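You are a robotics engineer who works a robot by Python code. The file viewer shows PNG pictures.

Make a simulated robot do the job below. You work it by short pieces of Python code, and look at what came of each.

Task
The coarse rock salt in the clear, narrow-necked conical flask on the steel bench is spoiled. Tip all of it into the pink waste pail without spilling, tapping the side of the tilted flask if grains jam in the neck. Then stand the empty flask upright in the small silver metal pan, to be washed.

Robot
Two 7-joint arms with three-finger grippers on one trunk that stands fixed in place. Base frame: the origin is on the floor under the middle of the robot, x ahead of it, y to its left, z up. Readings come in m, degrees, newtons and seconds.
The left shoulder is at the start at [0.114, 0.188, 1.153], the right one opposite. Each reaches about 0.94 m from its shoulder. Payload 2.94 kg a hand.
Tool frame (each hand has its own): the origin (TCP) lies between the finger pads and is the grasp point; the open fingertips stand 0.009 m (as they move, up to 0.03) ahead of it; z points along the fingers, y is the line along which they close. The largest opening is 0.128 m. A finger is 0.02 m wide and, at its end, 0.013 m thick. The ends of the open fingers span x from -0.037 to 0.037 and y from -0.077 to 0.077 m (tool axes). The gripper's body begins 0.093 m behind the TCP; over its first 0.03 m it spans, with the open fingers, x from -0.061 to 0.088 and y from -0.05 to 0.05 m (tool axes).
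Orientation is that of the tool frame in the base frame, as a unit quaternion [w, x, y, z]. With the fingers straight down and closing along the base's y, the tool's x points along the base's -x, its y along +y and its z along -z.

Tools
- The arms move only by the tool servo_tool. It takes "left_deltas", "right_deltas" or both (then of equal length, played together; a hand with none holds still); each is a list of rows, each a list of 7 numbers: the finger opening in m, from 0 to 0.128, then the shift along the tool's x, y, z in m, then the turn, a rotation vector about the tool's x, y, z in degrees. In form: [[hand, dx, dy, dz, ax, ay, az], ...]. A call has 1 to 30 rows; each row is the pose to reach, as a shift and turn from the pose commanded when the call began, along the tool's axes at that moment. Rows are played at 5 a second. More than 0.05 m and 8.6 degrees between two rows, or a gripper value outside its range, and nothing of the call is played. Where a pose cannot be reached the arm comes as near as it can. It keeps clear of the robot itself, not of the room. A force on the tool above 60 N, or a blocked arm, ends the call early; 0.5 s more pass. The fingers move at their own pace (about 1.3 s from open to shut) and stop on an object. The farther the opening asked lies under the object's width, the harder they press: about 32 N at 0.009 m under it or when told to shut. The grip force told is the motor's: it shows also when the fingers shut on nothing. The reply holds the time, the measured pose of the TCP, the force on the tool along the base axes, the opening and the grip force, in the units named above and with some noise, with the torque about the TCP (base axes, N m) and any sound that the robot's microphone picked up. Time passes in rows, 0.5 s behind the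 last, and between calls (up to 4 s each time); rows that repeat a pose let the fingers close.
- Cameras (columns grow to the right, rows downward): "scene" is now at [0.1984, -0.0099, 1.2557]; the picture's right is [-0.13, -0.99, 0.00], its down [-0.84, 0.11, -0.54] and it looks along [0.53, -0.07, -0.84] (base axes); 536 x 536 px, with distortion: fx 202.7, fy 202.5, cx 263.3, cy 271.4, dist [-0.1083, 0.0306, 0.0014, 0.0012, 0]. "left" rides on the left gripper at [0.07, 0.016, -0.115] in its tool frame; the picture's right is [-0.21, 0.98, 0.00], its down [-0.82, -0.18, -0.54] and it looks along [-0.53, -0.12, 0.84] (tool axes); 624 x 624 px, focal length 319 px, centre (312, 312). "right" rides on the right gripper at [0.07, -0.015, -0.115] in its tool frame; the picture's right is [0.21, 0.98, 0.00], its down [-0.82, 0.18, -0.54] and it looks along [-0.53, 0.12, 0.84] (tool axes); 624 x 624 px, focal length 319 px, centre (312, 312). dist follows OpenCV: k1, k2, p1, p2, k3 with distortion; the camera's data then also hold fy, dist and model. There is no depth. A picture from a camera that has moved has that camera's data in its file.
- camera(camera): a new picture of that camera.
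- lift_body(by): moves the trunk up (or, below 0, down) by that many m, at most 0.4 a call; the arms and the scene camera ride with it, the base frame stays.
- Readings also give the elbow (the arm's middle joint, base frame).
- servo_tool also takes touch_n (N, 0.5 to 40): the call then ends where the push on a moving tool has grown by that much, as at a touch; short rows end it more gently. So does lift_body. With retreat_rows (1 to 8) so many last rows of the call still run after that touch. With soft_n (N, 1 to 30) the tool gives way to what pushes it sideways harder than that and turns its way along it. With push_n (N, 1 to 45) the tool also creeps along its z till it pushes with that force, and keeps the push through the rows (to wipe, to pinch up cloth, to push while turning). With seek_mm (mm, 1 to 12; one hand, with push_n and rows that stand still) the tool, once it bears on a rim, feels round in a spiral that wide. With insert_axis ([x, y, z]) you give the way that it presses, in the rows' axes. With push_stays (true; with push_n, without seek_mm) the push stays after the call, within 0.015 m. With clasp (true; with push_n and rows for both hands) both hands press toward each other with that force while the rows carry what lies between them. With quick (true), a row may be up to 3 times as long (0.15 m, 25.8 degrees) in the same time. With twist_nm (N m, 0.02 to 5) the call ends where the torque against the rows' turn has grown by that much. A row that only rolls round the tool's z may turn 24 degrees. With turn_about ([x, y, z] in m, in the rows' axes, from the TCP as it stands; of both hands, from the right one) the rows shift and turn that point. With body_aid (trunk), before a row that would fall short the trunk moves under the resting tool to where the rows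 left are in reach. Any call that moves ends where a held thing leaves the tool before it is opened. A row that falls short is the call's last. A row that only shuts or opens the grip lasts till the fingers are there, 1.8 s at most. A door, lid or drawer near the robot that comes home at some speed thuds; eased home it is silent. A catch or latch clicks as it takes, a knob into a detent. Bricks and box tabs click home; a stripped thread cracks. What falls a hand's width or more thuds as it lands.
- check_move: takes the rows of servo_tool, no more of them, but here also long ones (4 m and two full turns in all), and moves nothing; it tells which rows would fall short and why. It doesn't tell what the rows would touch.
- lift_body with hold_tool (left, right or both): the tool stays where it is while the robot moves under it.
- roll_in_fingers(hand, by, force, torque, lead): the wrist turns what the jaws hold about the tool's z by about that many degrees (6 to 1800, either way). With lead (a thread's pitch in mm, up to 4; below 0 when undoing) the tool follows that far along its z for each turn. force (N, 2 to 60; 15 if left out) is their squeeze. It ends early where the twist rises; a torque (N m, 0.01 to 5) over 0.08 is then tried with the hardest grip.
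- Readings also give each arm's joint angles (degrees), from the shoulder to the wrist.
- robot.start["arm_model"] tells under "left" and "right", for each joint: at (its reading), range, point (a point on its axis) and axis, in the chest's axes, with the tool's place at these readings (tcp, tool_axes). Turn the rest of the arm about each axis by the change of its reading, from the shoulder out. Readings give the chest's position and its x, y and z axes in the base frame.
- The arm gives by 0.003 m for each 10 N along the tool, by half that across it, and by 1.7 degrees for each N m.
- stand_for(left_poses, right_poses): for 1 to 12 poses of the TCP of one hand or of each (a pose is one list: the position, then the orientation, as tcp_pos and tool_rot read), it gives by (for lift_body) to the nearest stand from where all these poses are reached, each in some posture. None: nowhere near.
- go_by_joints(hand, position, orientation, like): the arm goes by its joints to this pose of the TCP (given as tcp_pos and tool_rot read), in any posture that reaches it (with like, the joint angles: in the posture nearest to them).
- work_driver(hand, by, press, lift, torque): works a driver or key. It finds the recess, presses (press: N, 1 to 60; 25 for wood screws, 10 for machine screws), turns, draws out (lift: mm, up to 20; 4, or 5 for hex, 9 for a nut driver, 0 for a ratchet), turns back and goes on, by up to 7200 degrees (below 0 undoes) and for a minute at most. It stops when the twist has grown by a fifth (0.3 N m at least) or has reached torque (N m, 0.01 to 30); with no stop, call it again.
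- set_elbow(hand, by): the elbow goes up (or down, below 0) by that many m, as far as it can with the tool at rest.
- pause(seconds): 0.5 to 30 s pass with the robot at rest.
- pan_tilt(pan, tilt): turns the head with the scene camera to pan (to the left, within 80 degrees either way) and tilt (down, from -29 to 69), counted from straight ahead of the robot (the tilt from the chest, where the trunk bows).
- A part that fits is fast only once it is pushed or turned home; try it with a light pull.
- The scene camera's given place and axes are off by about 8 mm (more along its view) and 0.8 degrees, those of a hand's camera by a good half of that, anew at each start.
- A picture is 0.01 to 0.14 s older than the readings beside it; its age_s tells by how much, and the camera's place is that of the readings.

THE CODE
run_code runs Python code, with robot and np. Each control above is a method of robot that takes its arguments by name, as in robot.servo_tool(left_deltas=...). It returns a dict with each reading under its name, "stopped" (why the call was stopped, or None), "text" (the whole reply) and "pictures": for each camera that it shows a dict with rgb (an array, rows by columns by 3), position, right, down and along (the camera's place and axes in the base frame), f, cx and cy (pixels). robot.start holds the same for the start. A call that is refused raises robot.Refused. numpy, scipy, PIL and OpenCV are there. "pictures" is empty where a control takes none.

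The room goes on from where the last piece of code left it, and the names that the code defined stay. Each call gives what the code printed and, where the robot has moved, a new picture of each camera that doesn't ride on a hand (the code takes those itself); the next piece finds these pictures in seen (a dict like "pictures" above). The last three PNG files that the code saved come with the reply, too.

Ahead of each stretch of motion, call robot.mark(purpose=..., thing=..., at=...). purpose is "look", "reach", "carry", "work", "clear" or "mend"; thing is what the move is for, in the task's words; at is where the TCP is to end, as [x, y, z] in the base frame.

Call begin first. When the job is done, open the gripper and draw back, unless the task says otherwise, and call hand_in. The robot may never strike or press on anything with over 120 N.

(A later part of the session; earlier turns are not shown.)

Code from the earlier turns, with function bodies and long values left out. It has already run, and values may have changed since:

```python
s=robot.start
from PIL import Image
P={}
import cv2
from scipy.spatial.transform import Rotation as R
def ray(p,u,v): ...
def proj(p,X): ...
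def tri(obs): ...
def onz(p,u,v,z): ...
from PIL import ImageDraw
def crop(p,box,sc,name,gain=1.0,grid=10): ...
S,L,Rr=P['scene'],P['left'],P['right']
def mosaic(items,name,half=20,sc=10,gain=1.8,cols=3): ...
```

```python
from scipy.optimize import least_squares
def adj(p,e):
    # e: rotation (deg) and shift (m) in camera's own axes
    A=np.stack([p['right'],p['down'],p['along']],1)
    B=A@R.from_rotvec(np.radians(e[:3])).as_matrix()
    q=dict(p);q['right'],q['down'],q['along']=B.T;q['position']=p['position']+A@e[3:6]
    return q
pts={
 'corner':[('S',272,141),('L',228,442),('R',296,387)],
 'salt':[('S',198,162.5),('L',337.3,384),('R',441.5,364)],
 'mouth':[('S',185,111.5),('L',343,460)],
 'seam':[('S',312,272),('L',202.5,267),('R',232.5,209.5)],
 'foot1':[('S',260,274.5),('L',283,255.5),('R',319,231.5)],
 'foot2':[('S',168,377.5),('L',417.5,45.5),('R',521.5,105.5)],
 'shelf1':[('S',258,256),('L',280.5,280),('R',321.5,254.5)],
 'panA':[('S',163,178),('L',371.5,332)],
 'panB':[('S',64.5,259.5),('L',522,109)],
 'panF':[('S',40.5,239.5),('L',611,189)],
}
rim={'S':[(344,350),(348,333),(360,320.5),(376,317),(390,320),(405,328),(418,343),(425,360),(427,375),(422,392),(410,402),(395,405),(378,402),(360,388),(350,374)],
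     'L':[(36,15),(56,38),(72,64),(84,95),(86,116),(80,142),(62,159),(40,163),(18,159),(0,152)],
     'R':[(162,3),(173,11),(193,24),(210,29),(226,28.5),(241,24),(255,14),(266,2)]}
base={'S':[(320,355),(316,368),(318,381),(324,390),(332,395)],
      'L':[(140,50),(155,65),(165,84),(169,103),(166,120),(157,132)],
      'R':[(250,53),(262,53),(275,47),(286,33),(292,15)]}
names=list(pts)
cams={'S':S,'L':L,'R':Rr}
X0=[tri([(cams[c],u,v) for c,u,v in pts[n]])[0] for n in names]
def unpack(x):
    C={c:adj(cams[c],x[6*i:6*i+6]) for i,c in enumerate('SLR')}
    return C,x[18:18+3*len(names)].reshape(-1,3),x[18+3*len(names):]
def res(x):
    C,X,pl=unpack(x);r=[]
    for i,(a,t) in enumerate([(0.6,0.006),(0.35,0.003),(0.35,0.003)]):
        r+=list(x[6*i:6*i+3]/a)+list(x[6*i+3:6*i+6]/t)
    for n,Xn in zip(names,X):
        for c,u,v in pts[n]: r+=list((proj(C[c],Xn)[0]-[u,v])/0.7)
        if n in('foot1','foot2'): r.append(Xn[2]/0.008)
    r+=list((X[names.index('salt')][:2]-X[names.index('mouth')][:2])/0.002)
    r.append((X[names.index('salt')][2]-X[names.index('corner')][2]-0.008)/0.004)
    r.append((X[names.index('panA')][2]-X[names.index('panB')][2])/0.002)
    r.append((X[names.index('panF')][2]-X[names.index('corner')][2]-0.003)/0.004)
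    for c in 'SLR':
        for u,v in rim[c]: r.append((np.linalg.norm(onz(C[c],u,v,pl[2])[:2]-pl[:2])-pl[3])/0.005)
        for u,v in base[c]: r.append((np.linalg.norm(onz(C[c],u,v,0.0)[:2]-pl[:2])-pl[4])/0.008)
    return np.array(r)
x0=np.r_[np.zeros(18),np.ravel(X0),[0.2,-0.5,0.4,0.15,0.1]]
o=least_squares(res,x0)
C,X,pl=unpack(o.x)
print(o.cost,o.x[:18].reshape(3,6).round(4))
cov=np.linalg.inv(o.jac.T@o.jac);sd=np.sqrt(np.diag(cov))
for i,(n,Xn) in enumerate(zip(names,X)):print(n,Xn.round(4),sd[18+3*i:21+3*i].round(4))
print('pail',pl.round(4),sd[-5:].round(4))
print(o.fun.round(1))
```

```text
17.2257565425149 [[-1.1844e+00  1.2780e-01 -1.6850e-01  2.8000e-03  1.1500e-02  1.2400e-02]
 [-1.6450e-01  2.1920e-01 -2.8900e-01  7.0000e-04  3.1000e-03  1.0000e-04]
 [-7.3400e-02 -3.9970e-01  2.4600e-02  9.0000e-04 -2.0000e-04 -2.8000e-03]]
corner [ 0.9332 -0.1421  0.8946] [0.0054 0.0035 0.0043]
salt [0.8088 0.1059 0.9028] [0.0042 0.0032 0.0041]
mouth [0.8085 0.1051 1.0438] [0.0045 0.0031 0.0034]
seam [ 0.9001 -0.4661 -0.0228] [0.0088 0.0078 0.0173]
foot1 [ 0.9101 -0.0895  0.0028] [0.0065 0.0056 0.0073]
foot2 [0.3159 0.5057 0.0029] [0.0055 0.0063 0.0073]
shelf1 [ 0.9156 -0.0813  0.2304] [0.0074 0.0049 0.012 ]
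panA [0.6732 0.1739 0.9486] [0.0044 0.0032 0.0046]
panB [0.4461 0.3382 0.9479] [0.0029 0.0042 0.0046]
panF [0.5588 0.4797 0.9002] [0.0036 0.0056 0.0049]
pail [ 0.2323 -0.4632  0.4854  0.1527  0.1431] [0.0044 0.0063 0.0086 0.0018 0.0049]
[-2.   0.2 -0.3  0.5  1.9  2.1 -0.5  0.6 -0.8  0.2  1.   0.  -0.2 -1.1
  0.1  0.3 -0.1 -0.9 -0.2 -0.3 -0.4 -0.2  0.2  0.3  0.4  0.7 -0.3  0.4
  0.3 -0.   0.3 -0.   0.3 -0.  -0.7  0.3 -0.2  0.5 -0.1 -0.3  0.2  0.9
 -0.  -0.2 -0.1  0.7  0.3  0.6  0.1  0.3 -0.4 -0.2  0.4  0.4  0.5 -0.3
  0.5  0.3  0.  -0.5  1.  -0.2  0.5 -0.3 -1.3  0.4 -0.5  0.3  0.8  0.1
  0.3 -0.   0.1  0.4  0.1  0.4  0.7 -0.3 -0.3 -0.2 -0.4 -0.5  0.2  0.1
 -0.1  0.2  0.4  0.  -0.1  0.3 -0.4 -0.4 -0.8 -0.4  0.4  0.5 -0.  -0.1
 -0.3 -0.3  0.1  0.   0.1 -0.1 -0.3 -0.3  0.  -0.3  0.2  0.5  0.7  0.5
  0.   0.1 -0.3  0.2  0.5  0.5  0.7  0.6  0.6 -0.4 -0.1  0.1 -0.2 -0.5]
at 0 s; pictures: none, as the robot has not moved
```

```python
E={c:o.x[6*i:6*i+6].copy() for i,c in enumerate('SLR')}
Sc,Lc,Rc=C['S'],C['L'],C['R']
zb=0.895
for n,(u,v) in dict(A=(163,178),B=(64.5,259.5),C=(12,227),D=(117,163)).items(): print('rim',n,onz(Sc,u,v,0.948).round(3))
for n,(u,v) in dict(C=(40.5,239.5),D=(123.5,177.5)).items(): print('floor',n,onz(Sc,u,v,0.899).round(3))
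for u,v in [(143,107),(85,86),(0,162)]: print('white rim',onz(Sc,u,v,0.96).round(3))
for u,v in [(272,141),(200,187),(90,265),(0,335),(70,72)]: print('bench',onz(Sc,u,v,zb).round(3))
for u,v in [(312,272),(380,316),(475,375),(200,205)]: print('wall',onz(Sc,u,v,0).round(3))
def Rq(q): return R.from_quat([q[1],q[2],q[3],q[0]])
def qR(r):
    q=r.as_quat();return [float(q[3]),float(q[0]),float(q[1]),float(q[2])]
def toolcam(p,pos,q):
    M=Rq(q).as_matrix();t=dict(p)
    for k in('right','down','along'):t[k]=M.T@p[k]
    t['position']=M.T@(p['position']-np.array(pos));return t
Lt=toolcam(Lc,s['left_tcp_pos'],s['left_tool_rot']);Rt=toolcam(Rc,s['right_tcp_pos'],s['right_tool_rot'])
def ony(p,u,v,y):
    o_,d=ray(p,u,v);return o_+d*(y-o_[1])/d[1]
for u,v in [(470,178),(516,195),(509,258),(468,230),(464,304),(502,342),(494,379),(462,338)]: print('L pad',ony(Lt,u,v,0.064).round(4))
for u,v in [(173,262),(174,300),(137,338),(130,297)]: print('R thumb',ony(Rt,u,v,-0.064).round(4))
# flask silhouette -> radius/height
ax=np.array([0.8087,0.1055])
def prof(p,u,v,ax):
    o_,d=ray(p,u,v);t=((ax-o_[:2])@d[:2])/(d[:2]@d[:2]);X=o_+t*d
    return round(float(np.cross(d[:2]/np.linalg.norm(d[:2]),ax-X[:2])),4),round(float(X[2]-zb),4)
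for u,v in [(313,382),(315.5,394),(320,406),(325,420),(329.5,433),(331,442),(331,450),(329,460),(361,382),(358,396),(355.5,415),(353,432),(353,445),(357,460)]: print((u,v),prof(Lc,u,v,ax))
```

```text
rim A [0.674 0.176 0.948]
rim B [0.446 0.336 0.948]
rim C [0.555 0.491 0.948]
rim D [0.777 0.324 0.948]
floor C [0.56  0.483 0.899]
floor D [0.784 0.334 0.899]
white rim [1.159 0.326 0.96 ]
white rim [1.471 0.653 0.96 ]
white rim [0.807 0.635 0.96 ]
bench [ 0.931 -0.142  0.895]
bench [0.696 0.097 0.895]
bench [0.468 0.331 0.895]
bench [0.332 0.448 0.895]
bench [2.04  0.985 0.895]
wall [ 0.889 -0.462  0.   ]
wall [ 0.503 -0.826  0.   ]
wall [ 0.072 -1.256  0.   ]
wall [1.723 0.366 0.   ]
L pad [ 0.037   0.064  -0.0034]
L pad [ 0.038   0.064  -0.0318]
L pad [ 0.0204  0.064  -0.0323]
L pad [ 0.0191  0.064  -0.0039]
L pad [-0.0132  0.064  -0.0037]
L pad [-0.0089  0.064  -0.0345]
L pad [-0.028   0.064  -0.0327]
L pad [-0.0317  0.064  -0.0034]
R thumb [ 0.0026 -0.064   0.0107]
R thumb [-0.0171 -0.064   0.011 ]
R thumb [-0.0117 -0.064  -0.0251]
R thumb [ 0.0069 -0.064  -0.0268]
(313, 382) (0.0414, 0.0022)
(315.5, 394) (0.0372, 0.0295)
(320, 406) (0.0302, 0.0546)
(325, 420) (0.0231, 0.0818)
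(329.5, 433) (0.0172, 0.1051)
(331, 442) (0.0157, 0.1202)
(331, 450) (0.0164, 0.1329)
(329, 460) (0.0198, 0.148)
(361, 382) (-0.0417, 0.0108)
(358, 396) (-0.0329, 0.0399)
(355.5, 415) (-0.0246, 0.0765)
(353, 432) (-0.0175, 0.1061)
(353, 445) (-0.0152, 0.1272)
(357, 460) (-0.0181, 0.1504)
at 0 s; pictures: none, as the robot has not moved
```

```python
AM=s['arm_model']
def fk(hand,q,st,full=False):
    m=AM[hand];Rm=np.eye(3);t=np.zeros(3);ptsj=[]
    for i in range(7):
        pnt=np.array(m['point'][i]);a=np.array(m['axis'][i]);a=a/np.linalg.norm(a)
        ptsj.append(Rm@pnt+t)
        Ri=R.from_rotvec(a*np.radians(q[i]-m['at'][i])).as_matrix()
        t=Rm@(pnt-Ri@pnt)+t;Rm=Rm@Ri
    Cx=np.array(st['chest axes']).T;cp=np.array(st['chest position'])
    pos=cp+Cx@(Rm@np.array(m['tcp'])+t);Rt_=Cx@Rm@np.array(m['tool_axes']).T
    if full: return pos,Rt_,np.array([cp+Cx@p for p in ptsj])
    return pos,Rt_
print(fk('right',s['right_joint angles'],s,True))
def ik(hand,pos,rot,q0,st,w=0.002,qref=None):
    rg=np.array(AM[hand]['range']);qref=np.array(q0 if qref is None else qref,float)
    def f(q):
        p,M=fk(hand,q,st)
        return np.r_[(p-pos)*100,(R.from_matrix(M)*rot.inv()).as_rotvec()*30,(q-qref)*w]
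    r=least_squares(f,np.clip(q0,rg[:,0]+.01,rg[:,1]-.01),bounds=(rg[:,0],rg[:,1]))
    return r.x,np.linalg.norm(r.fun[:6])
def ori(az,pitch,roll=0):
    a,p=np.radians([az,pitch])
    z=np.array([np.cos(p)*np.cos(a),np.cos(p)*np.sin(a),-np.sin(p)])
    x=np.array([np.sin(p)*np.cos(a),np.sin(p)*np.sin(a),np.cos(p)])
    return R.from_matrix(np.stack([x,np.cross(z,x),z],1))*R.from_euler('z',roll,degrees=True)
def rows_for(p0,r0,poses,ops):
    if np.isscalar(ops): ops=[ops]*len(poses)
    return [[float(o_)]+[float(v) for v in r0.inv().apply(np.array(p)-p0)]+[float(v) for v in np.degrees((r0.inv()*r).as_rotvec())] for (p,r),o_ in zip(poses,ops)]
pR=np.array(s['right_tcp_pos']);rR=Rq(s['right_tool_rot']);pL=np.array(s['left_tcp_pos']);rL=Rq(s['left_tool_rot'])
G=np.array([0.80,0.10,1.012])
rng=np.random.default_rng(0)
for nm,p,r in [('grasp',G,ori(35,15)),('above pail',np.array([0.23,-0.48,0.62]),ori(-20,15)),('pour',np.array([0.23,-0.46,0.60]),ori(-20,5,-165)),('place',np.array([0.61,0.31,1.015]),ori(50,15))]:
    print(nm)
    for q0 in ([40,20,0,70,0,0,0],[40,20,0,70,90,40,-90],[40,20,0,70,-90,40,90],[80,50,-50,70,-60,40,50],[0,20,0,70,-90,-40,0]):
        q,e=ik('right',p,r,q0,s);print('  ',q.round(0),round(e,3),fk('right',q,s,True)[2][3].round(2))
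```

```text
(array([ 0.54193752, -0.19026255,  1.22541111]), array([[-1.00001402e+00,  1.50261758e-03,  4.34920913e-04],
       [ 1.55631847e-03,  9.99999788e-01,  1.04786277e-03],
       [-4.34715096e-04,  1.04731576e-03, -1.00001501e+00]]), array([[ 0.08110824, -0.124494  ,  1.132696  ],
       [ 0.11191864, -0.18608128,  1.15685396],
       [ 0.17797904, -0.262806  ,  1.19785857],
       [ 0.34921078, -0.41957071,  1.30754882],
       [ 0.42425129, -0.36045059,  1.36589645],
       [ 0.54185622, -0.19047875,  1.46342865],
       [ 0.54187086, -0.19049814,  1.40834988]]))
grasp
   [110.  51. -79.  93.  12. -32. -98.] 0.002 [ 0.45 -0.32  1.12]
   [  87.   39.  -42.   92.   25.  -41. -142.] 0.001 [ 0.42 -0.3   0.99]
   [  84.   34.  -35.   92. -154.   43.   30.] 0.001 [ 0.42 -0.28  0.96]
   [  88.   40.  -44.   92. -156.   40.   40.] 0.002 [ 0.43 -0.3   0.99]
   [  77.   20.  -17.   92. -155.   51.    9.] 0.002 [ 0.39 -0.22  0.9 ]
above pail
   [-21.  49. -20.  99. -98. -56. -28.] 0.001 [-0.13 -0.46  0.98]
   [ -23.   14.   14.   99.   22.   25. -172.] 0.001 [-0.2  -0.29  0.92]
   [ -23.   13.   15.   99. -160.  -24.   10.] 0.001 [-0.2  -0.28  0.91]
   [ -24.   41.  -12.   99. -106.  -47.  -25.] 0.001 [-0.16 -0.43  0.97]
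   [ -25.   35.   -5.   99. -114.  -41.  -22.] 0.0 [-0.18 -0.4   0.96]
pour
   [-17.  10.  14.  87.  17.  41.  24.] 0.001 [-0.18 -0.26  0.88]
   [-14.  41. -24.  87.  71.  66.  -7.] 0.001 [-0.12 -0.43  0.93]
   [  1. -16.  57.  88. -49.  51.  69.] 0.001 [-0.09 -0.12  0.82]
   [-12.  -3.  31.  87. -15.  41.  47.] 0.001 [-0.15 -0.19  0.85]
   [-11.  -4.  33.  87. -18.  41.  48.] 0.001 [-0.15 -0.19  0.85]
place
   [ 111.   31.  -77.  104.   10.  -48. -101.] 0.002 [ 0.47 -0.2   1.09]
   [  89.   19.  -50.  103.   13.  -54. -137.] 0.002 [ 0.42 -0.18  0.95]
   [  88.   19.  -49.  103. -164.   54.   40.] 0.812 [ 0.42 -0.18  0.95]
   [  88.   19.  -49.  103. -164.   54.   40.] 0.812 [ 0.42 -0.18  0.95]
   [  88.   19.  -49.  103. -164.   54.   40.] 0.812 [ 0.42 -0.18  0.95]
at 0 s; pictures: none, as the robot has not moved
```

```python
from scipy.spatial.transform import Slerp
def seq(azg=35,pit=15,azp=-10,roll=-165,azl=50,pp=5):
    zg=ori(azg,pit).apply([0,0,1])
    return [(np.array([0.60,-0.12,1.15]),ori(azg-15,50,-90+0)),
     (G-0.12*zg,ori(azg,pit)),(G,ori(azg,pit)),(G+[-0.02,-0.02,0.05],ori(azg,pit)),
     (np.array([0.58,-0.22,1.0]),ori(15,pit)),(np.array([0.38,-0.42,0.78]),ori(0,pit)),
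     (np.array([0.24,-0.48,0.64]),ori(azp,pit,roll*0.3)),(np.array([0.24,-0.48,0.61]),ori(azp,10,roll*0.65)),
     (np.array([0.24,-0.47,0.60]),ori(azp,pp,roll)),(np.array([0.26,-0.46,0.66]),ori(azp,10,roll*0.5)),
     (np.array([0.38,-0.40,0.80]),ori(0,pit)),(np.array([0.55,-0.15,1.05]),ori(20,pit)),(np.array([0.63,0.15,1.10]),ori(azl-5,pit)),
     (np.array([0.63,0.30,1.09]),ori(azl,pit)),(np.array([0.63,0.30,1.015]),ori(azl,pit))]
for roll in(-165,165):
    r=robot.check_move(right_deltas=rows_for(pR,rR,seq(roll=roll),0.1))
    print(roll,r['text']);print(r.keys())
```

```text
-165 right hand would fall short: row 12, 13, 14, 15 (row 12: joint 1, 4 at its end (1 is at the shoulder); short by 0.222 m and 13.0 degrees; another posture of the arm reaches the last pose; with body_aid the robot looks for a place from which the rows are in reach)
dict_keys(['stopped', 'text', 'right hand would fall short', 'pictures'])
165 right hand would fall short: row 7, 8, 9, 10, 11, 12, 13, 14, 15 (row 7: joint 1, 5 at its end (1 is at the shoulder); short by 0.125 m and 190.0 degrees; another posture of the arm reaches the last pose; with body_aid the robot looks for a place from which the rows are in reach)
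dict_keys(['stopped', 'text', 'right hand would fall short', 'pictures'])
at 0 s; pictures: scene
```

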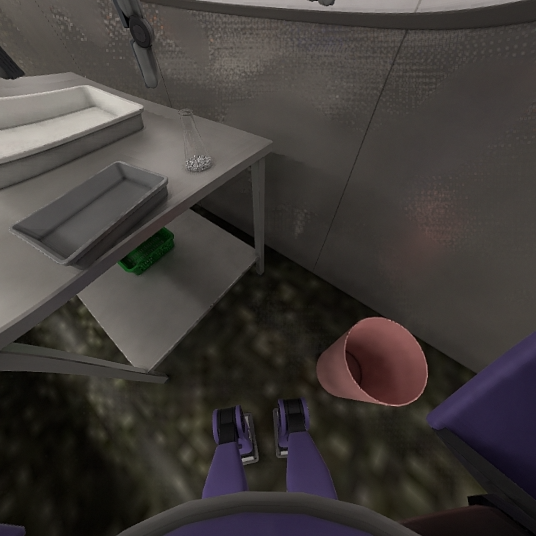

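```python
def seq(azg=35,pit=15,azp=-10,roll=-165,azl=50,pp=5):
    zg=ori(azg,pit).apply([0,0,1])
    return [(np.array([0.62,-0.14,1.15]),ori(azg-15,50,-90+0)),
     (G-0.12*zg,ori(azg,pit)),(G,ori(azg,pit)),(G+[-0.01,-0.02,0.05],ori(azg,pit)),
     (np.array([0.74,-0.15,1.02]),ori(15,pit)),(np.array([0.60,-0.35,0.84]),ori(0,pit)),(np.array([0.40,-0.46,0.70]),ori(azp,pit)),
     (np.array([0.24,-0.48,0.64]),ori(azp,pit,roll*0.3)),(np.array([0.24,-0.48,0.61]),ori(azp,10,roll*0.65)),
     (np.array([0.24,-0.47,0.60]),ori(azp,pp,roll)),(np.array([0.26,-0.46,0.66]),ori(azp,10,roll*0.5)),
     (np.array([0.40,-0.46,0.70]),ori(azp,pit)),(np.array([0.60,-0.35,0.84]),ori(0,pit)),(np.array([0.74,-0.15,1.04]),ori(15,pit)),(np.array([0.70,0.15,1.10]),ori(azl-10,pit)),
     (np.array([0.64,0.30,1.09]),ori(azl,pit)),(np.array([0.64,0.30,1.015]),ori(azl,pit))]
for azp in(-40,-20,-10,10):
  for azl in (40,55):
    r=robot.check_move(right_deltas=rows_for(pR,rR,seq(azp=azp,azl=azl),0.1))
    print(azp,azl,r['text'])
def orid(z,x):
    z=np.array(z,float);z/=np.linalg.norm(z);x=np.array(x,float);x-=z*(x@z);x/=np.linalg.norm(x)
    return R.from_matrix(np.stack([x,np.cross(z,x),z],1))
for zt in ([0.1,-0.8,-0.55],[-0.3,-0.75,-0.55],[0,-0.95,-0.3]):
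  for xt in([-1,0,0],[0,0,1],[0,0,-1]):
    rt=orid(zt,xt);pt=np.array([0.25,-0.41,0.70])
    r=robot.stand_for(left_poses=[list(pt)+qR(rt)],right_poses=[[0.24,-0.47,0.60]+qR(ori(-10,5,-165))])
    print(zt,xt,r['text'])
```

```text
-40 40 right hand would fall short: row 7, 14, 15, 16, 17 (row 7: joint 3, 5 at its end (1 is at the shoulder); short by 0.189 m and 230.0 degrees; another posture of the arm reaches the last pose; with body_aid the robot looks for a place from which the rows are in reach)
-40 55 right hand would fall short: row 7, 14, 15, 16, 17 (row 7: joint 3, 5 at its end (1 is at the shoulder); short by 0.189 m and 230.0 degrees; another posture of the arm reaches the last pose; with body_aid the robot looks for a place from which the rows are in reach)
-20 40 right hand would fall short: row 7, 8, 15, 16, 17 (row 7: joint 3, 5 at its end (1 is at the shoulder); short by 0.193 m and 248.0 degrees; another posture of the arm reaches the last pose; with body_aid the robot looks for a place from which the rows are in reach)
-20 55 right hand would fall short: row 7, 8 (row 7: joint 3, 5 at its end (1 is at the shoulder); short by 0.193 m and 248.0 degrees; another posture of the arm reaches the last pose; with body_aid the robot looks for a place from which the rows are in reach)
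-10 40 right hand would fall short: row 7, 8, 15, 16, 17 (row 7: joint 3, 5 at its end (1 is at the shoulder); short by 0.194 m and 256.0 degrees; another posture of the arm reaches the last pose; with body_aid the robot looks for a place from which the rows are in reach)
-10 55 right hand would fall short: row 7, 8, 16 (row 7: joint 3, 5 at its end (1 is at the shoulder); short by 0.194 m and 256.0 degrees; another posture of the arm reaches the last pose; with body_aid the robot looks for a place from which the rows are in reach)
10 40 right hand would fall short: row 15, 16, 17 (row 15: the arm would meet the other arm; short by 0.015 m and 1.0 degrees; another posture of the arm reaches the last pose; with body_aid the robot looks for a place from which the rows are in reach)
10 55 right hand would fall short: row 16 (row 16: the arm would meet the other arm; short by 0.07 m and 5.0 degrees; another posture of the arm reaches the last pose; with body_aid the robot looks for a place from which the rows are in reach)
[0.1, -0.8, -0.55] [-1, 0, 0] by: -0.1
[0.1, -0.8, -0.55] [0, 0, 1] by: -0.1
[0.1, -0.8, -0.55] [0, 0, -1] by: -0.1
[-0.3, -0.75, -0.55] [-1, 0, 0] by: -0.1
[-0.3, -0.75, -0.55] [0, 0, 1] by: -0.1
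[-0.3, -0.75, -0.55] [0, 0, -1] by: -0.1
[0, -0.95, -0.3] [-1, 0, 0] by: -0.1
[0, -0.95, -0.3] [0, 0, 1] by: -0.1
[0, -0.95, -0.3] [0, 0, -1] by: -0.1
at 0 s; pictures: scene
```

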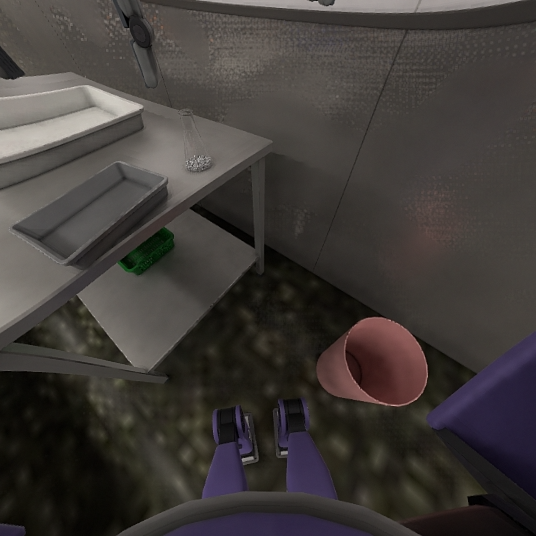

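```python
azg,pit=32,15
rg_=ori(azg,pit);zg=rg_.apply([0,0,1])
axF=np.array([0.8087,0.1055])
G=np.r_[axF,zb+0.113]-0.011*zg
PRE=G-0.11*zg+[0,0,0.005]
q0=np.array(s['right_joint angles'])
for qs in ([100,50,-65,100,15,-35,-115],[110,60,-80,100,10,-30,-100]):
    q1,e=ik('right',PRE,rg_,qs,s);print(q1.round(1),e,PRE)
    for t in np.linspace(0,1,9):
        p,M,J=fk('right',q0+(q1-q0)*t,s,True)
        d=PRE-pR;dev=np.linalg.norm(np.cross(p-pR,d))/np.linalg.norm(d)
        print(round(t,2),p.round(3),M[:,2].round(2),M[:,0].round(2),'elb',J[3].round(2),'wr',J[5].round(2),round(dev,3))
# continuous IK along carry
def interp(poses,n=6):
    out=[]
    for (p0,r0),(p1,r1) in zip(poses[:-1],poses[1:]):
        sl=Slerp([0,1],R.concatenate([r0,r1]))
        for t in np.linspace(0,1,n+1)[1:]: out.append((p0+(p1-p0)*t,sl(t)))
    return out
q=ik('right',PRE,rg_,[100,50,-65,100,15,-35,-115],s)[0]
azp=-5
way=[(PRE,rg_),(G,rg_),(G+[-0.01,-0.02,0.05],rg_),(np.array([0.74,-0.15,1.02]),ori(15,pit)),(np.array([0.60,-0.35,0.84]),ori(5,pit)),(np.array([0.40,-0.44,0.70]),ori(azp,pit)),
 (np.array([0.24,-0.43,0.64]),ori(azp,pit,55)),(np.array([0.24,-0.43,0.61]),ori(azp,10,110)),(np.array([0.24,-0.44,0.60]),ori(azp,5,165))]
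for i,(p,r) in enumerate(interp(way)):
    q,e=ik('right',p,r,q,s)
    if i%3==2: print(p.round(2),q.round(0),round(e,3),fk('right',q,s,True)[2][3].round(2))
```

```text
[  96.5   60.9  -61.1  117.    16.5  -48.  -109. ] 0.00030378128644187357 [0.70958266 0.04356461 1.0443171 ]
0.0 [ 0.542 -0.19   1.225] [ 0.  0. -1.] [-1.  0. -0.] elb [ 0.35 -0.42  1.31] wr [ 0.54 -0.19  1.46] 0.001
0.12 [ 0.545 -0.087  1.193] [-0.05  0.34 -0.94] [-1.   -0.06  0.03] elb [ 0.37 -0.41  1.29] wr [ 0.56 -0.17  1.42] 0.061
0.25 [0.538 0.005 1.19 ] [-0.12  0.65 -0.75] [-0.99 -0.05  0.11] elb [ 0.38 -0.41  1.26] wr [ 0.57 -0.15  1.37] 0.129
0.38 [0.538 0.075 1.208] [-0.13  0.87 -0.48] [-0.97 -0.01  0.26] elb [ 0.39 -0.41  1.24] wr [ 0.57 -0.13  1.32] 0.187
0.5 [0.558 0.117 1.23 ] [-0.04  0.98 -0.18] [-0.89  0.05  0.46] elb [ 0.4  -0.4   1.21] wr [ 0.57 -0.12  1.27] 0.218
0.62 [0.601 0.13  1.236] [0.17 0.99 0.04] [-0.72  0.1   0.68] elb [ 0.41 -0.4   1.18] wr [ 0.56 -0.1   1.23] 0.216
0.75 [0.654 0.119 1.208] [0.44 0.89 0.1 ] [-0.47  0.13  0.87] elb [ 0.41 -0.4   1.15] wr [ 0.55 -0.09  1.18] 0.178
0.88 [0.697 0.088 1.141] [ 0.69  0.73 -0.01] [-0.14  0.14  0.98] elb [ 0.41 -0.4   1.12] wr [ 0.53 -0.09  1.14] 0.104
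1.0 [0.71  0.044 1.044] [ 0.82  0.51 -0.26] [0.22 0.14 0.97] elb [ 0.41 -0.4   1.09] wr [ 0.51 -0.08  1.11] 0.0
[109.2  64.6 -77.5 117.3  11.6 -45.4 -94.4] 0.00033051288544718273 [0.70958266 0.04356461 1.0443171 ]
0.0 [ 0.542 -0.19   1.225] [ 0.  0. -1.] [-1.  0. -0.] elb [ 0.35 -0.42  1.31] wr [ 0.54 -0.19  1.46] 0.001
0.12 [ 0.547 -0.094  1.193] [-0.03  0.32 -0.95] [-1.   -0.01  0.03] elb [ 0.36 -0.42  1.29] wr [ 0.56 -0.17  1.42] 0.054
0.25 [ 0.543 -0.006  1.184] [-0.09  0.61 -0.79] [-0.99  0.03  0.13] elb [ 0.37 -0.41  1.28] wr [ 0.56 -0.15  1.37] 0.115
0.38 [0.545 0.063 1.193] [-0.1   0.83 -0.55] [-0.95  0.09  0.3 ] elb [ 0.38 -0.41  1.26] wr [ 0.57 -0.13  1.32] 0.167
0.5 [0.564 0.108 1.207] [-0.01  0.95 -0.3 ] [-0.85  0.15  0.51] elb [ 0.39 -0.41  1.24] wr [ 0.57 -0.12  1.28] 0.197
0.62 [0.602 0.127 1.209] [ 0.17  0.98 -0.1 ] [-0.66  0.19  0.72] elb [ 0.4  -0.4   1.22] wr [ 0.56 -0.11  1.23] 0.197
0.75 [0.65  0.121 1.184] [ 0.42  0.91 -0.01] [-0.4   0.2   0.89] elb [ 0.41 -0.4   1.2 ] wr [ 0.55 -0.1   1.19] 0.163
0.88 [0.692 0.092 1.127] [ 0.66  0.75 -0.08] [-0.09  0.18  0.98] elb [ 0.41 -0.4   1.17] wr [ 0.53 -0.09  1.15] 0.095
1.0 [0.71  0.044 1.044] [ 0.82  0.51 -0.26] [0.22 0.14 0.97] elb [ 0.41 -0.4   1.15] wr [ 0.51 -0.08  1.11] 0.0
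[0.75 0.07 1.03] [  98.   54.  -63.  106.   16.  -44. -111.] 0.0 [ 0.43 -0.36  1.08]
[0.8  0.1  1.01] [ 100.   47.  -65.   94.   15.  -38. -113.] 0.0 [ 0.45 -0.32  1.07]
[0.79 0.09 1.04] [ 102.   50.  -65.   96.   19.  -40. -113.] 0.0 [ 0.44 -0.33  1.09]
[0.79 0.08 1.06] [ 104.   53.  -64.   99.   22.  -41. -114.] 0.0 [ 0.44 -0.34  1.1 ]
[ 0.76 -0.04  1.04] [  95.   66.  -60.  111.   16.  -45. -107.] 0.0 [ 0.39 -0.42  1.1 ]
[ 0.74 -0.15  1.02] [ 85.  79. -56. 118.  10. -46. -99.] 0.0 [ 0.33 -0.49  1.11]
[ 0.67 -0.25  0.93] [ 62.  89. -52. 125. -14. -44. -78.] 0.0 [ 0.24 -0.53  1.11]
[ 0.6  -0.35  0.84] [ 41.  95. -52. 121. -43. -46. -51.] 0.0 [ 0.19 -0.55  1.12]
[ 0.5  -0.4   0.77] [ 28.  93. -58. 121. -59. -60. -40.] 0.0 [ 0.16 -0.56  1.11]
[ 0.4  -0.44  0.7 ] [ 17.  87. -63. 113. -70. -71. -32.] 0.0 [ 0.12 -0.56  1.07]
[ 0.32 -0.44  0.67] [ 10.  81. -66. 110. -78. -78.  -2.] 0.0 [ 0.08 -0.55  1.04]
[ 0.24 -0.43  0.64] [  5.  75. -69. 103. -86. -84.  27.] 0.0 [ 0.04 -0.54  1.01]
[ 0.24 -0.43  0.62] [  5.  71. -69.  98. -88. -84.  57.] 0.0 [ 0.03 -0.53  0.99]
[ 0.24 -0.43  0.61] [  6.  67. -69.  92. -90. -86.  86.] 0.0 [ 0.03 -0.52  0.97]
[ 0.24 -0.44  0.6 ] [  7.  65. -69.  88. -92. -88. 116.] 0.0 [ 0.03 -0.51  0.96]
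[ 0.24 -0.44  0.6 ] [  8.  63. -69.  84. -92. -90. 145.] 0.0 [ 0.03 -0.51  0.95]
at 0 s; pictures: none, as the robot has not moved
```

```python
import itertools
def hand_pts():
    a=[[x,y,z] for x in(-.037,0,.037) for y in(-.08,.08) for z in(.01,-.04,-.08)]
    a+=[[x,y,z] for x in(-.065,0,.095) for y in(-.055,0,.055) for z in(-.093,-.13,-.18)]
    return np.array(a)
HP=hand_pts();LP=pL+rL.apply(HP)
for P1,az1,pt1 in [([0.72,-0.03,1.07],32,15),([0.72,-0.07,1.08],30,15),([0.70,-0.04,1.07],40,15),([0.72,-0.03,1.08],45,20),([0.74,-0.03,1.06],45,15),([0.71,-0.06,1.08],45,15)]:
  for qs in ([100,50,-65,100,15,-35,-115],[85,45,-40,100,25,-40,-135]):
    P1=np.array(P1);q1,e=ik('right',P1,ori(az1,pt1),qs,s)
    md=9;mdev=0
    for t in np.linspace(0,1,21):
        p,M=fk('right',q0+(q1-q0)*t,s)
        W=p+HP@M.T
        md=min(md,np.linalg.norm(W[:,None]-LP[None],axis=2).min())
        d=P1-pR;mdev=max(mdev,np.linalg.norm(np.cross(p-pR,d))/np.linalg.norm(d))
    print(P1,az1,pt1,q1.round(0),'clear',round(md,3),'dev',round(mdev,3),fk('right',q1,s,True)[2][3].round(2))
```

```text
[ 0.72 -0.03  1.07] 32 15 [  97.   73.  -61.  118.   24.  -38. -111.] clear 0.01 dev 0.219 [ 0.37 -0.45  1.13]
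[ 0.72 -0.03  1.07] 32 15 [  79.   62.  -35.  117.   32.  -47. -134.] clear 0.012 dev 0.259 [ 0.36 -0.43  1.03]
[ 0.72 -0.07  1.08] 30 15 [  97.   79.  -61.  119.   25.  -36. -110.] clear 0.005 dev 0.217 [ 0.34 -0.47  1.15]
[ 0.72 -0.07  1.08] 30 15 [  77.   67.  -33.  118.   35.  -45. -133.] clear 0.01 dev 0.256 [ 0.34 -0.46  1.05]
[ 0.7  -0.04  1.07] 40 15 [  99.   79.  -65.  119.   28.  -25. -114.] clear 0.008 dev 0.198 [ 0.34 -0.47  1.15]
[ 0.7  -0.04  1.07] 40 15 [  80.   70.  -38.  118.   43.  -35. -140.] clear 0.005 dev 0.237 [ 0.34 -0.46  1.07]
[ 0.72 -0.03  1.08] 45 20 [ 117.   79.  -84.  111.   51.  -17. -130.] clear 0.008 dev 0.212 [ 0.36 -0.45  1.21]
[ 0.72 -0.03  1.08] 45 20 [  85.   68.  -38.  110.   64.  -37. -159.] clear 0.007 dev 0.26 [ 0.36 -0.45  1.08]
[ 0.74 -0.03  1.06] 45 15 [ 109.   76.  -79.  107.   31.  -12. -116.] clear 0.006 dev 0.187 [ 0.37 -0.45  1.17]
[ 0.74 -0.03  1.06] 45 15 [  87.   69.  -48.  107.   58.  -24. -154.] clear 0.011 dev 0.235 [ 0.36 -0.45  1.09]
[ 0.71 -0.06  1.08] 45 15 [ 111.   84.  -80.  114.   34.  -11. -117.] clear 0.012 dev 0.183 [ 0.33 -0.48  1.2 ]
[ 0.71 -0.06  1.08] 45 15 [  84.   77.  -44.  113.   61.  -24. -154.] clear 0.006 dev 0.229 [ 0.33 -0.48  1.1 ]
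at 0 s; pictures: none, as the robot has not moved
```

```python
def evalpath(qa,q1):
    pa=fk('right',qa,s)[0];P1=fk('right',q1,s)[0]
    md=9;mdev=0;ln=0;pp=pa;wall=0
    for t in np.linspace(0,1,15):
        p,M=fk('right',qa+(q1-qa)*t,s)
        W=p+HP@M.T
        md=min(md,np.linalg.norm(W[:,None]-LP[None],axis=2).min())
        d=P1-pa;mdev=max(mdev,np.linalg.norm(np.cross(p-pa,d))/np.linalg.norm(d));ln+=np.linalg.norm(p-pp);pp=p
    return md,mdev,ln
out=[]
for x,y,z,az1,pt1 in itertools.product([0.74,0.80],[-0.08,-0.14,-0.2],[1.08,1.14],[20,35],[15,30]):
  for qs in ([100,50,-65,100,15,-35,-115],[120,70,-90,100,15,-30,-100]):
    P1=np.array([x,y,z]);q1,e=ik('right',P1,ori(az1,pt1),qs,s)
    if e>0.05 or q1[5]>-15: continue
    md,dv,ln=evalpath(q0,q1)
    out.append((md,dv,ln+np.linalg.norm(P1-PRE),P1,az1,pt1,q1))
for md,dv,ln,P1,az1,pt1,q1 in sorted(out,key=lambda a:-a[0])[:20]: print(round(md,3),round(dv,3),round(ln,2),P1,az1,pt1,q1.round(0))
print('servo leg first')
qP=ik('right',PRE,rg_,[100,50,-65,100,15,-35,-115],s)[0]
for P1,az1,pt1,ro in [([0.64,-0.08,1.16],50,45,-120),([0.66,-0.06,1.14],50,35,-100),([0.64,-0.08,1.16],50,45,120),([0.66,-0.06,1.14],55,35,120),([0.66,-0.06,1.14],55,35,90),([0.67,-0.03,1.13],58,25,70)]:
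    qa,e=ik('right',np.array(P1),ori(az1,pt1,ro),q0,s)
    print(P1,az1,pt1,ro,qa.round(0),round(e,3),np.round(evalpath(qa,qP),3))
```

```text
0.057 0.188 0.81 [ 0.8  -0.2   1.08] 20 15 [116.  86. -88. 104.  17. -23. -93.]
0.053 0.206 0.95 [ 0.74 -0.2   1.14] 35 15 [  93.   94.  -54.  107.   87.  -17. -168.]
0.052 0.229 1.03 [ 0.74 -0.2   1.08] 35 30 [  95.   90.  -55.  104.   90.  -33. -172.]
0.05 0.18 0.75 [ 0.74 -0.2   1.08] 20 15 [114.  93. -87. 117.  13. -28. -89.]
0.045 0.255 1.02 [ 0.74 -0.2   1.14] 20 30 [ 106.   89.  -58.  109.   68.  -46. -140.]
0.043 0.263 1.04 [ 0.8  -0.2   1.14] 20 30 [ 128.   84.  -86.   97.   75.  -36. -144.]
0.042 0.218 0.92 [ 0.8  -0.2   1.14] 20 15 [ 106.   86.  -66.  103.   43.  -28. -122.]
0.039 0.236 0.98 [ 0.8  -0.2   1.08] 20 30 [ 129.   84.  -97.   99.   64.  -28. -133.]
0.039 0.238 0.94 [ 0.8  -0.14  1.14] 35 15 [ 105.   81.  -64.   97.   76.  -19. -159.]
0.039 0.201 0.86 [ 0.8  -0.2   1.14] 20 15 [ 128.   88.  -95.  104.   32.  -22. -104.]
0.038 0.206 0.78 [ 0.8  -0.14  1.08] 20 15 [117.  80. -87. 106.  17. -31. -92.]
0.038 0.264 0.96 [ 0.74 -0.14  1.14] 35 30 [ 122.   87.  -78.  105.   87.  -34. -160.]
0.038 0.188 0.8 [ 0.74 -0.2   1.08] 20 15 [  92.   91.  -61.  116.   23.  -30. -104.]
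0.038 0.201 0.85 [ 0.74 -0.2   1.14] 20 15 [ 102.   93.  -62.  116.   38.  -31. -114.]
0.037 0.207 0.8 [ 0.74 -0.14  1.14] 35 15 [ 113.   90.  -76.  111.   56.  -16. -134.]
0.036 0.251 1.03 [ 0.8  -0.2   1.08] 20 30 [ 104.   82.  -63.   99.   64.  -39. -143.]
0.036 0.192 0.81 [ 0.74 -0.2   1.14] 20 15 [ 125.   95.  -91.  116.   30.  -27. -102.]
0.036 0.218 0.91 [ 0.74 -0.2   1.08] 20 30 [ 129.   91.  -96.  112.   57.  -32. -124.]
0.036 0.202 0.87 [ 0.8  -0.2   1.08] 20 15 [  98.   84.  -64.  104.   29.  -26. -113.]
0.036 0.301 1.1 [ 0.8  -0.14  1.14] 35 30 [ 100.   72.  -43.   91.   82.  -50. -172.]
servo leg first
[0.64, -0.08, 1.16] 50 45 -120 [ 123.   84.  -65.  110.  -77.   58. -112.] 0.001 [0.015 0.167 0.425]
[0.66, -0.06, 1.14] 50 35 -100 [117.  84. -66. 113. -83.  43. -89.] 0.002 [0.016 0.148 0.373]
[0.64, -0.08, 1.16] 50 45 120 [ 170.   78. -137.  123. -128.   16. -172.] 10.183 [0.008 0.175 0.437]
[0.66, -0.06, 1.14] 55 35 120 [ 170.   73. -145.  107. -164.  -16. -140.] 3.807 [0.01  0.172 0.426]
[0.66, -0.06, 1.14] 55 35 90 [ 170.   73. -145.  107. -164.  -16. -170.] 3.808 [0.01  0.172 0.426]
[0.67, -0.03, 1.13] 58 25 70 [ 170.   66. -141.  105. -164.  -13. -172.] 8.205 [0.009 0.169 0.442]
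at 0 s; pictures: none, as the robot has not moved
```

```python
ql0=np.array(s['left_joint angles'])
READY=(np.array([0.38,0.0,0.80]),orid([0.25,-0.65,-0.7],[-1,0,0]))
for zt in ([0.0,-0.85,-0.5],[-0.25,-0.8,-0.55],[0.1,-0.9,-0.35]):
  TAP=(np.array([0.26,-0.37,0.69]),orid(zt,[-1,0,0]))
  wayL=[(pL,rL),(np.array([0.43,0.14,1.0]),orid([0.15,-0.2,-1],[-1,0,0])),READY,TAP]
  q=ql0
  for i,(p,r) in enumerate(interp(wayL)):
    q,e=ik('left',p,r,q,s)
    if i%3==2: J=fk('left',q,s,True)[2];print(p.round(2),q.round(0),round(e,3),J[3].round(2),J[5].round(2))
  print(robot.check_move(left_deltas=rows_for(pL,rL,wayL[1:],0.05))['text'])
```

```text
[0.45 0.14 1.09] [ 116.   82.  -50.  127.  -67.   99. -102.] 0.0 [0.34 0.47 1.23] [0.43 0.16 1.33]
[0.43 0.14 1.  ] [ 103.   91.  -51.  140.  -79.   80. -102.] 0.0 [0.29 0.51 1.2 ] [0.4  0.19 1.23]
[0.4  0.07 0.9 ] [  51.   34.   -4.  144. -115.  115. -110.] 1.348 [0.26 0.36 0.84] [0.37 0.18 1.11]
[0.38 0.   0.8 ] [  23.    4.   -4.  143. -142.  101. -145.] 0.0 [0.06 0.21 0.77] [0.32 0.16 0.97]
[ 0.32 -0.18  0.74] [  16.   -7.  -29.  127. -156.   82. -147.] 0.0 [0.   0.14 0.78] [ 0.29 -0.    0.89]
[ 0.26 -0.37  0.69] [  17.  -18.  -40.   96. -156.   61. -152.] 0.0 [0.01 0.06 0.8 ] [ 0.26 -0.16  0.81]
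left hand would fall short: row 2, 3 (row 2: joint 4 at its end (1 is at the shoulder); short by 0.206 m and 27.0 degrees; another posture of the arm reaches the last pose; with body_aid the robot looks for a place from which the rows are in reach)
[0.45 0.14 1.09] [ 116.   82.  -50.  127.  -67.   99. -102.] 0.0 [0.34 0.47 1.23] [0.43 0.16 1.33]
[0.43 0.14 1.  ] [ 103.   91.  -51.  140.  -79.   80. -102.] 0.0 [0.29 0.51 1.2 ] [0.4  0.19 1.23]
[0.4  0.07 0.9 ] [  51.   34.   -4.  144. -115.  115. -110.] 1.348 [0.26 0.36 0.84] [0.37 0.18 1.11]
[0.38 0.   0.8 ] [  23.    4.   -4.  143. -142.  101. -145.] 0.0 [0.06 0.21 0.77] [0.32 0.16 0.97]
[ 0.32 -0.18  0.74] [  21.   -7.  -27.  124. -151.   91. -145.] 0.0 [0.04 0.13 0.77] [ 0.32 -0.    0.9 ]
[ 0.26 -0.37  0.69] [  28.  -20.  -34.   90. -149.   77. -151.] 0.0 [0.07 0.04 0.8 ] [ 0.32 -0.18  0.82]
left hand would fall short: row 2, 3 (row 2: joint 4 at its end (1 is at the shoulder); short by 0.206 m and 27.0 degrees; another posture of the arm reaches the last pose; with body_aid the robot looks for a place from which the rows are in reach)
[0.45 0.14 1.09] [ 116.   82.  -50.  127.  -67.   99. -102.] 0.0 [0.34 0.47 1.23] [0.43 0.16 1.33]
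[0.43 0.14 1.  ] [ 103.   91.  -51.  140.  -79.   80. -102.] 0.0 [0.29 0.51 1.2 ] [0.4  0.19 1.23]
[0.4  0.07 0.9 ] [  51.   34.   -4.  144. -115.  115. -110.] 1.348 [0.26 0.36 0.84] [0.37 0.18 1.11]
[0.38 0.   0.8 ] [  23.    4.   -4.  143. -142.  101. -145.] 0.0 [0.06 0.21 0.77] [0.32 0.16 0.97]
[ 0.32 -0.18  0.74] [  11.   -7.  -28.  126. -153.   76. -151.] 0.0 [-0.02  0.14  0.79] [0.28 0.01 0.88]
[ 0.26 -0.37  0.69] [  12.  -17.  -39.   95. -145.   49. -162.] 0.0 [-0.02  0.07  0.8 ] [ 0.24 -0.15  0.78]
left hand would fall short: row 2, 3 (row 2: joint 4 at its end (1 is at the shoulder); short by 0.206 m and 27.0 degrees; another posture of the arm reaches the last pose; with body_aid the robot looks for a place from which the rows are in reach)
at 0 s; pictures: scene
```

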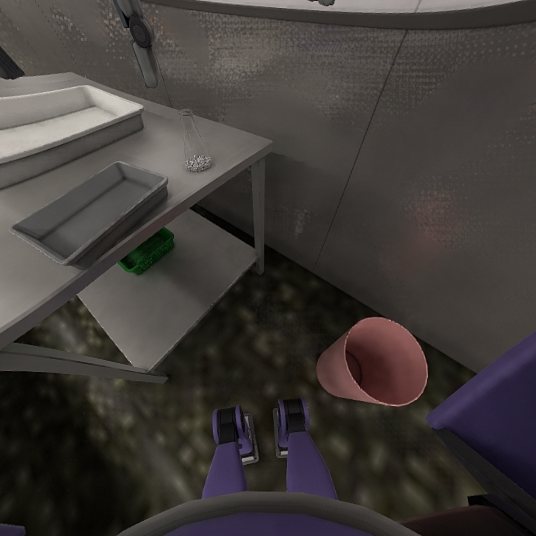

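```python
READY=(np.array([0.36,-0.04,0.72]),orid([0.15,-0.6,-0.75],[-1,0,0]))
pre=[(np.array([0.48,0.10,1.0]),orid([0.05,-0.1,-1],[-1,0,0])),(np.array([0.45,0.04,0.84]),orid([0.1,-0.3,-1],[-1,0,0])),READY]
q=ql0
for i,(p,r) in enumerate(interp([(pL,rL)]+pre)):
    q,e=ik('left',p,r,q,s)
    if i%3==2: J=fk('left',q,s,True)[2];print(p.round(2),q.round(0),round(e,3),J[3].round(2),J[5].round(2))
for pt in ([0.26,-0.37,0.69],[0.30,-0.38,0.72],[0.28,-0.33,0.70]):
 for zt in ([0.0,-0.85,-0.5],[-0.25,-0.8,-0.55],[0.1,-0.9,-0.35],[0.1,-0.7,-0.7]):
  TAP=(np.array(pt),orid(zt,[-1,0,0]))
  print(pt,zt,robot.check_move(left_deltas=rows_for(pL,rL,pre+[TAP],0.05))['text'][:230])
```

```text
[0.48 0.12 1.09] [ 119.   74.  -53.  120.  -69.  103. -102.] 0.0 [0.37 0.43 1.22] [0.47 0.13 1.33]
[0.48 0.1  1.  ] [ 109.   74.  -56.  126.  -80.   92. -101.] 0.0 [0.37 0.44 1.18] [0.47 0.12 1.24]
[0.46 0.07 0.92] [100.  72. -60. 132. -92.  81. -96.] 0.0 [0.38 0.45 1.14] [0.45 0.12 1.15]
[0.45 0.04 0.84] [  90.   68.  -64.  133. -107.   72.  -93.] 0.0 [0.37 0.44 1.08] [0.43 0.11 1.07]
[0.4  0.   0.78] [  77.   64.  -67.  137. -126.   61.  -86.] 0.0 [0.35 0.44 1.02] [0.38 0.11 0.99]
[ 0.36 -0.04  0.72] [  62.   58.  -69.  134. -147.   49.  -84.] 0.0 [0.3  0.44 0.94] [0.32 0.11 0.9 ]
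[0.26, -0.37, 0.69] [0.0, -0.85, -0.5] every row is in reach
[0.26, -0.37, 0.69] [-0.25, -0.8, -0.55] every row is in reach
[0.26, -0.37, 0.69] [0.1, -0.9, -0.35] every row is in reach
[0.26, -0.37, 0.69] [0.1, -0.7, -0.7] every row is in reach
[0.3, -0.38, 0.72] [0.0, -0.85, -0.5] every row is in reach
[0.3, -0.38, 0.72] [-0.25, -0.8, -0.55] every row is in reach
[0.3, -0.38, 0.72] [0.1, -0.9, -0.35] every row is in reach
[0.3, -0.38, 0.72] [0.1, -0.7, -0.7] every row is in reach
[0.28, -0.33, 0.7] [0.0, -0.85, -0.5] every row is in reach
[0.28, -0.33, 0.7] [-0.25, -0.8, -0.55] every row is in reach
[0.28, -0.33, 0.7] [0.1, -0.9, -0.35] every row is in reach
[0.28, -0.33, 0.7] [0.1, -0.7, -0.7] every row is in reach
at 0 s; pictures: scene
```

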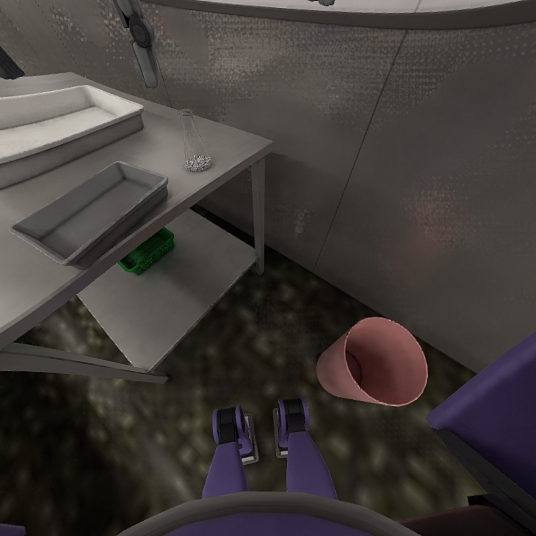

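```python
from scipy.interpolate import CubicSpline, PchipInterpolator
from scipy.spatial.transform import RotationSpline
def curve(way,vs=0.035,ws=7.0):
    d=[max(np.linalg.norm(b[0]-a[0])/vs,np.degrees((a[1].inv()*b[1]).magnitude())/ws,1e-3) for a,b in zip(way[:-1],way[1:])]
    t=np.r_[0,np.cumsum(d)]
    Pp=np.array([w[0] for w in way]);Rs=R.concatenate([w[1] for w in way])
    if len(way)==2: return t[-1],(lambda u:Pp[0]+(Pp[1]-Pp[0])*u/t[-1]),Slerp(t,Rs)
    return t[-1],PchipInterpolator(t,Pp),RotationSpline(t,Rs)
def ease(n,k=3):
    v=np.ones(n)
    for i in range(min(k,n//2)): v[i]=v[-1-i]=(i+1)/(k+1)
    return np.cumsum(v)/v.sum()
def sample(way,vs=0.035,ws=7.0,n=None,k=3):
    T,fp,fr=curve(way,vs,ws)
    if n is None: n=int(np.ceil(T))+k
    return [(np.array(fp(min(u*T,T))),fr(min(u*T,T))) for u in ease(n,k)]
def steps(p0,r0,poses):
    a=[(p0,r0)]+poses
    return round(max(np.linalg.norm(b[0]-c[0]) for b,c in zip(a[:-1],a[1:])),4),round(max(np.degrees((b[1].inv()*c[1]).magnitude()) for b,c in zip(a[:-1],a[1:])),2),len(poses)
cmd={'left':(pL,rL),'right':(pR,rR)}
last={}
def brief(r):
    for k in ['stopped','time']+[h+'_'+x for h in('left','right') for x in('tcp_pos','wrist_force','torque','opening','gripper_force','joint angles','elbow')]:
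        if k in r: print(k,r[k],end='; ')
    print()
    for l in r['text'].split('\n'):
        if not any(l.startswith(a) for a in('left_','right_','time','chest','head','trunk')): print('>>',l)
def go(left=None,right=None,lo=None,ro=None,check=False,**kw):
    a={}
    if left is not None: a['left_deltas']=rows_for(*cmd['left'],left,lo);print('L',steps(*cmd['left'],left))
    if right is not None: a['right_deltas']=rows_for(*cmd['right'],right,ro);print('R',steps(*cmd['right'],right))
    if check:
        t=robot.check_move(**a)['text'];print(t);return 'every row is in reach' in t
    r=robot.servo_tool(**a,**kw);last.clear();last.update(r)
    for h,ps in(('left',left),('right',right)):
        if ps is not None:
            m=(np.array(r[h+'_tcp_pos']),Rq(r[h+'_tool_rot']))
            ok=r['stopped'] is None and np.linalg.norm(m[0]-ps[-1][0])<0.008
            cmd[h]=ps[-1] if ok else m
            if not ok: print('NOT AT AIM',h,m[0],ps[-1][0])
    brief(r);return r
qI=np.array([118,76,-66,106,-68,52,-105.])
pI,MI=fk('right',qI,s);rI=R.from_matrix(MI);print(pI,MI.round(2))
ASIDE=(np.array([0.43,0.35,1.19]),orid([0.15,0.03,-1],[-1,0,0]))
print(ik('left',*ASIDE,ql0,s))
rr=sample([cmd['right'],(pI,rI)]);ll=sample([cmd['left'],ASIDE],n=len(rr))
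go(ll,rr,0.128,list(np.linspace(0.128,0.09,len(rr))),check=True)
qP=ik('right',PRE,rg_,[100,50,-65,100,15,-35,-115],s)[0]
LP=ASIDE[0]+ASIDE[1].apply(HP)
print(qP,evalpath(qI,qP))
for t in np.linspace(0,1,9):
    p,M=fk('right',qI+(qP-qI)*t,s);print(p.round(3),M[:,2].round(2))
```

```text
[ 0.6313663 -0.0073929  1.11253  ] [[-0.94  0.2   0.27]
 [ 0.33  0.65  0.69]
 [-0.03  0.74 -0.68]]
(array([ 125.97191501,  110.90264273,  -53.94246185,  116.57285027,
        -64.01258263,  111.37403546, -137.91914954]), np.float64(0.0007362013294277388))
L (np.float64(0.0278), np.float64(1.09), 11)
R (np.float64(0.0291), np.float64(6.33), 11)
every row is in reach
[  96.54024056   60.94531548  -61.11925479  116.97382543   16.46271379
  -48.04321395 -108.96767936] (np.float64(0.15823682368148984), np.float64(0.13973807861714452), np.float64(0.36069986872933946))
[ 0.631 -0.007  1.113] [ 0.27  0.69 -0.68]
[0.613 0.045 1.134] [ 0.2   0.85 -0.49]
[0.606 0.081 1.161] [ 0.18  0.94 -0.28]
[0.614 0.1   1.185] [ 0.23  0.97 -0.09]
[0.634 0.104 1.197] [0.35 0.94 0.05]
[0.662 0.097 1.189] [0.5  0.86 0.11]
[0.69  0.083 1.16 ] [0.65 0.76 0.07]
[0.708 0.065 1.11 ] [ 0.77  0.64 -0.06]
[0.71  0.044 1.044] [ 0.82  0.51 -0.26]
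at 0 s; pictures: scene
```

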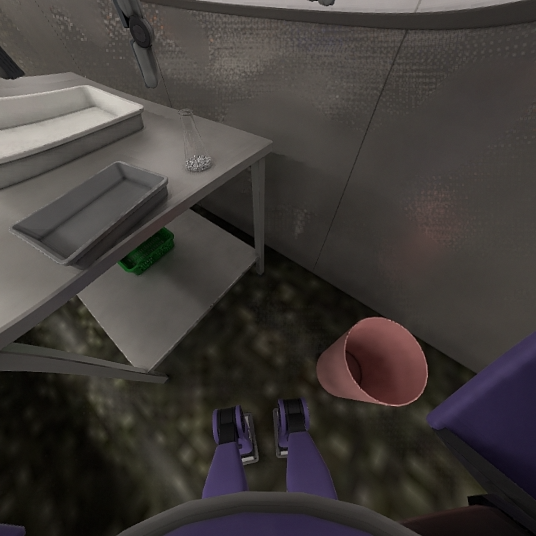

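```python
pI=np.array([0.635,-0.035,1.125])
rr=sample([cmd['right'],(pI,rI)]);ll=sample([cmd['left'],ASIDE],n=len(rr))
robot.mark(purpose='reach',thing='conical flask',at=[float(v) for v in PRE])
r=go(ll,rr,0.128,list(np.linspace(0.128,0.09,len(rr))))
qa=np.array(r['right_joint angles'])
qP=ik('right',PRE,rg_,[102,55,-68,110,15,-40,-108],r)[0]
ev=evalpath(qa,qP);print(qP,ev)
if r['stopped'] is None and ev[0]>0.06 and ev[1]<0.19:
    r=robot.go_by_joints(hand='right',position=[float(v) for v in PRE],orientation=qR(rg_),like=[float(v) for v in qP])
    last.clear();last.update(r);brief(r);cmd['right']=(PRE,rg_)
    print(r['right_tool_rot'],qR(rg_),r['chest position'])
def shot(c,name=None):
    r=robot.camera(camera=c);p=r['pictures'][c]
    q=adj(p,E[{'scene':'S','left':'L','right':'R'}[c]]);q['raw']=p
    if name: Image.fromarray(p['rgb']).resize((p['rgb'].shape[1]*2,p['rgb'].shape[0]*2),Image.BICUBIC).save(name)
    return q
R1=shot('right','r1.png');L1=shot('left','l1.png');st1=dict(last)
```

```text
L (np.float64(0.0278), np.float64(1.09), 11)
R (np.float64(0.0259), np.float64(6.33), 11)
stopped None; time 2.7; left_tcp_pos [0.4285, 0.3491, 1.1886]; left_wrist_force [0.6, -0.6, -1.3]; left_torque [-0.02, -0.01, 0.03]; left_opening 0.1282; left_gripper_force 0.0; left_joint angles [127.2, 111.4, -55.7, 117.2, -64.1, 110.9, -138.0]; left_elbow [0.167, 0.5336, 1.2669]; right_tcp_pos [0.6365, -0.0359, 1.126]; right_wrist_force [-0.1, -0.9, -0.7]; right_torque [-0.01, -0.01, 0.01]; right_opening 0.0896; right_gripper_force 0.1; right_joint angles [121.9, 79.8, -71.1, 104.7, -61.5, 51.5, -111.2]; right_elbow [0.3518, -0.4502, 1.2349]; 
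>> left joints allow a turn about the tool's z of: [30.0, -310.0]
>> right joints allow a turn about the tool's z of: [310.0, -60.0]
[  99.67490638   61.95091843  -65.8428368   117.00460134   14.63736172
  -47.26479488 -104.55922118] (np.float64(0.17875450282686525), np.float64(0.13495753312212433), np.float64(0.335389036057167))
stopped None; time 5.5; left_tcp_pos [0.4287, 0.3488, 1.1887]; left_wrist_force [-0.4, 0.2, 0.0]; left_torque [-0.01, 0.02, 0.0]; left_opening 0.1282; left_gripper_force 0.0; left_joint angles [125.3, 111.2, -53.2, 116.9, -63.9, 111.3, -137.8]; left_elbow [0.1725, 0.5336, 1.2618]; right_tcp_pos [0.7098, 0.0436, 1.0448]; right_wrist_force [-0.3, -0.6, 0.3]; right_torque [0.03, 0.02, -0.01]; right_opening 0.0896; right_gripper_force 0.1; right_joint angles [100.4, 62.1, -66.1, 117.2, 15.0, -47.6, -104.4]; right_elbow [0.4134, -0.402, 1.1073]; 
[-0.166, 0.763, 0.218, 0.585] [-0.16779739061534163, 0.762620177366683, 0.21867781694646005, 0.5851790436707573] [0.0653, 0.0002, 1.1439]
at 6 s; pictures: scene, r1.png, l1.png
```

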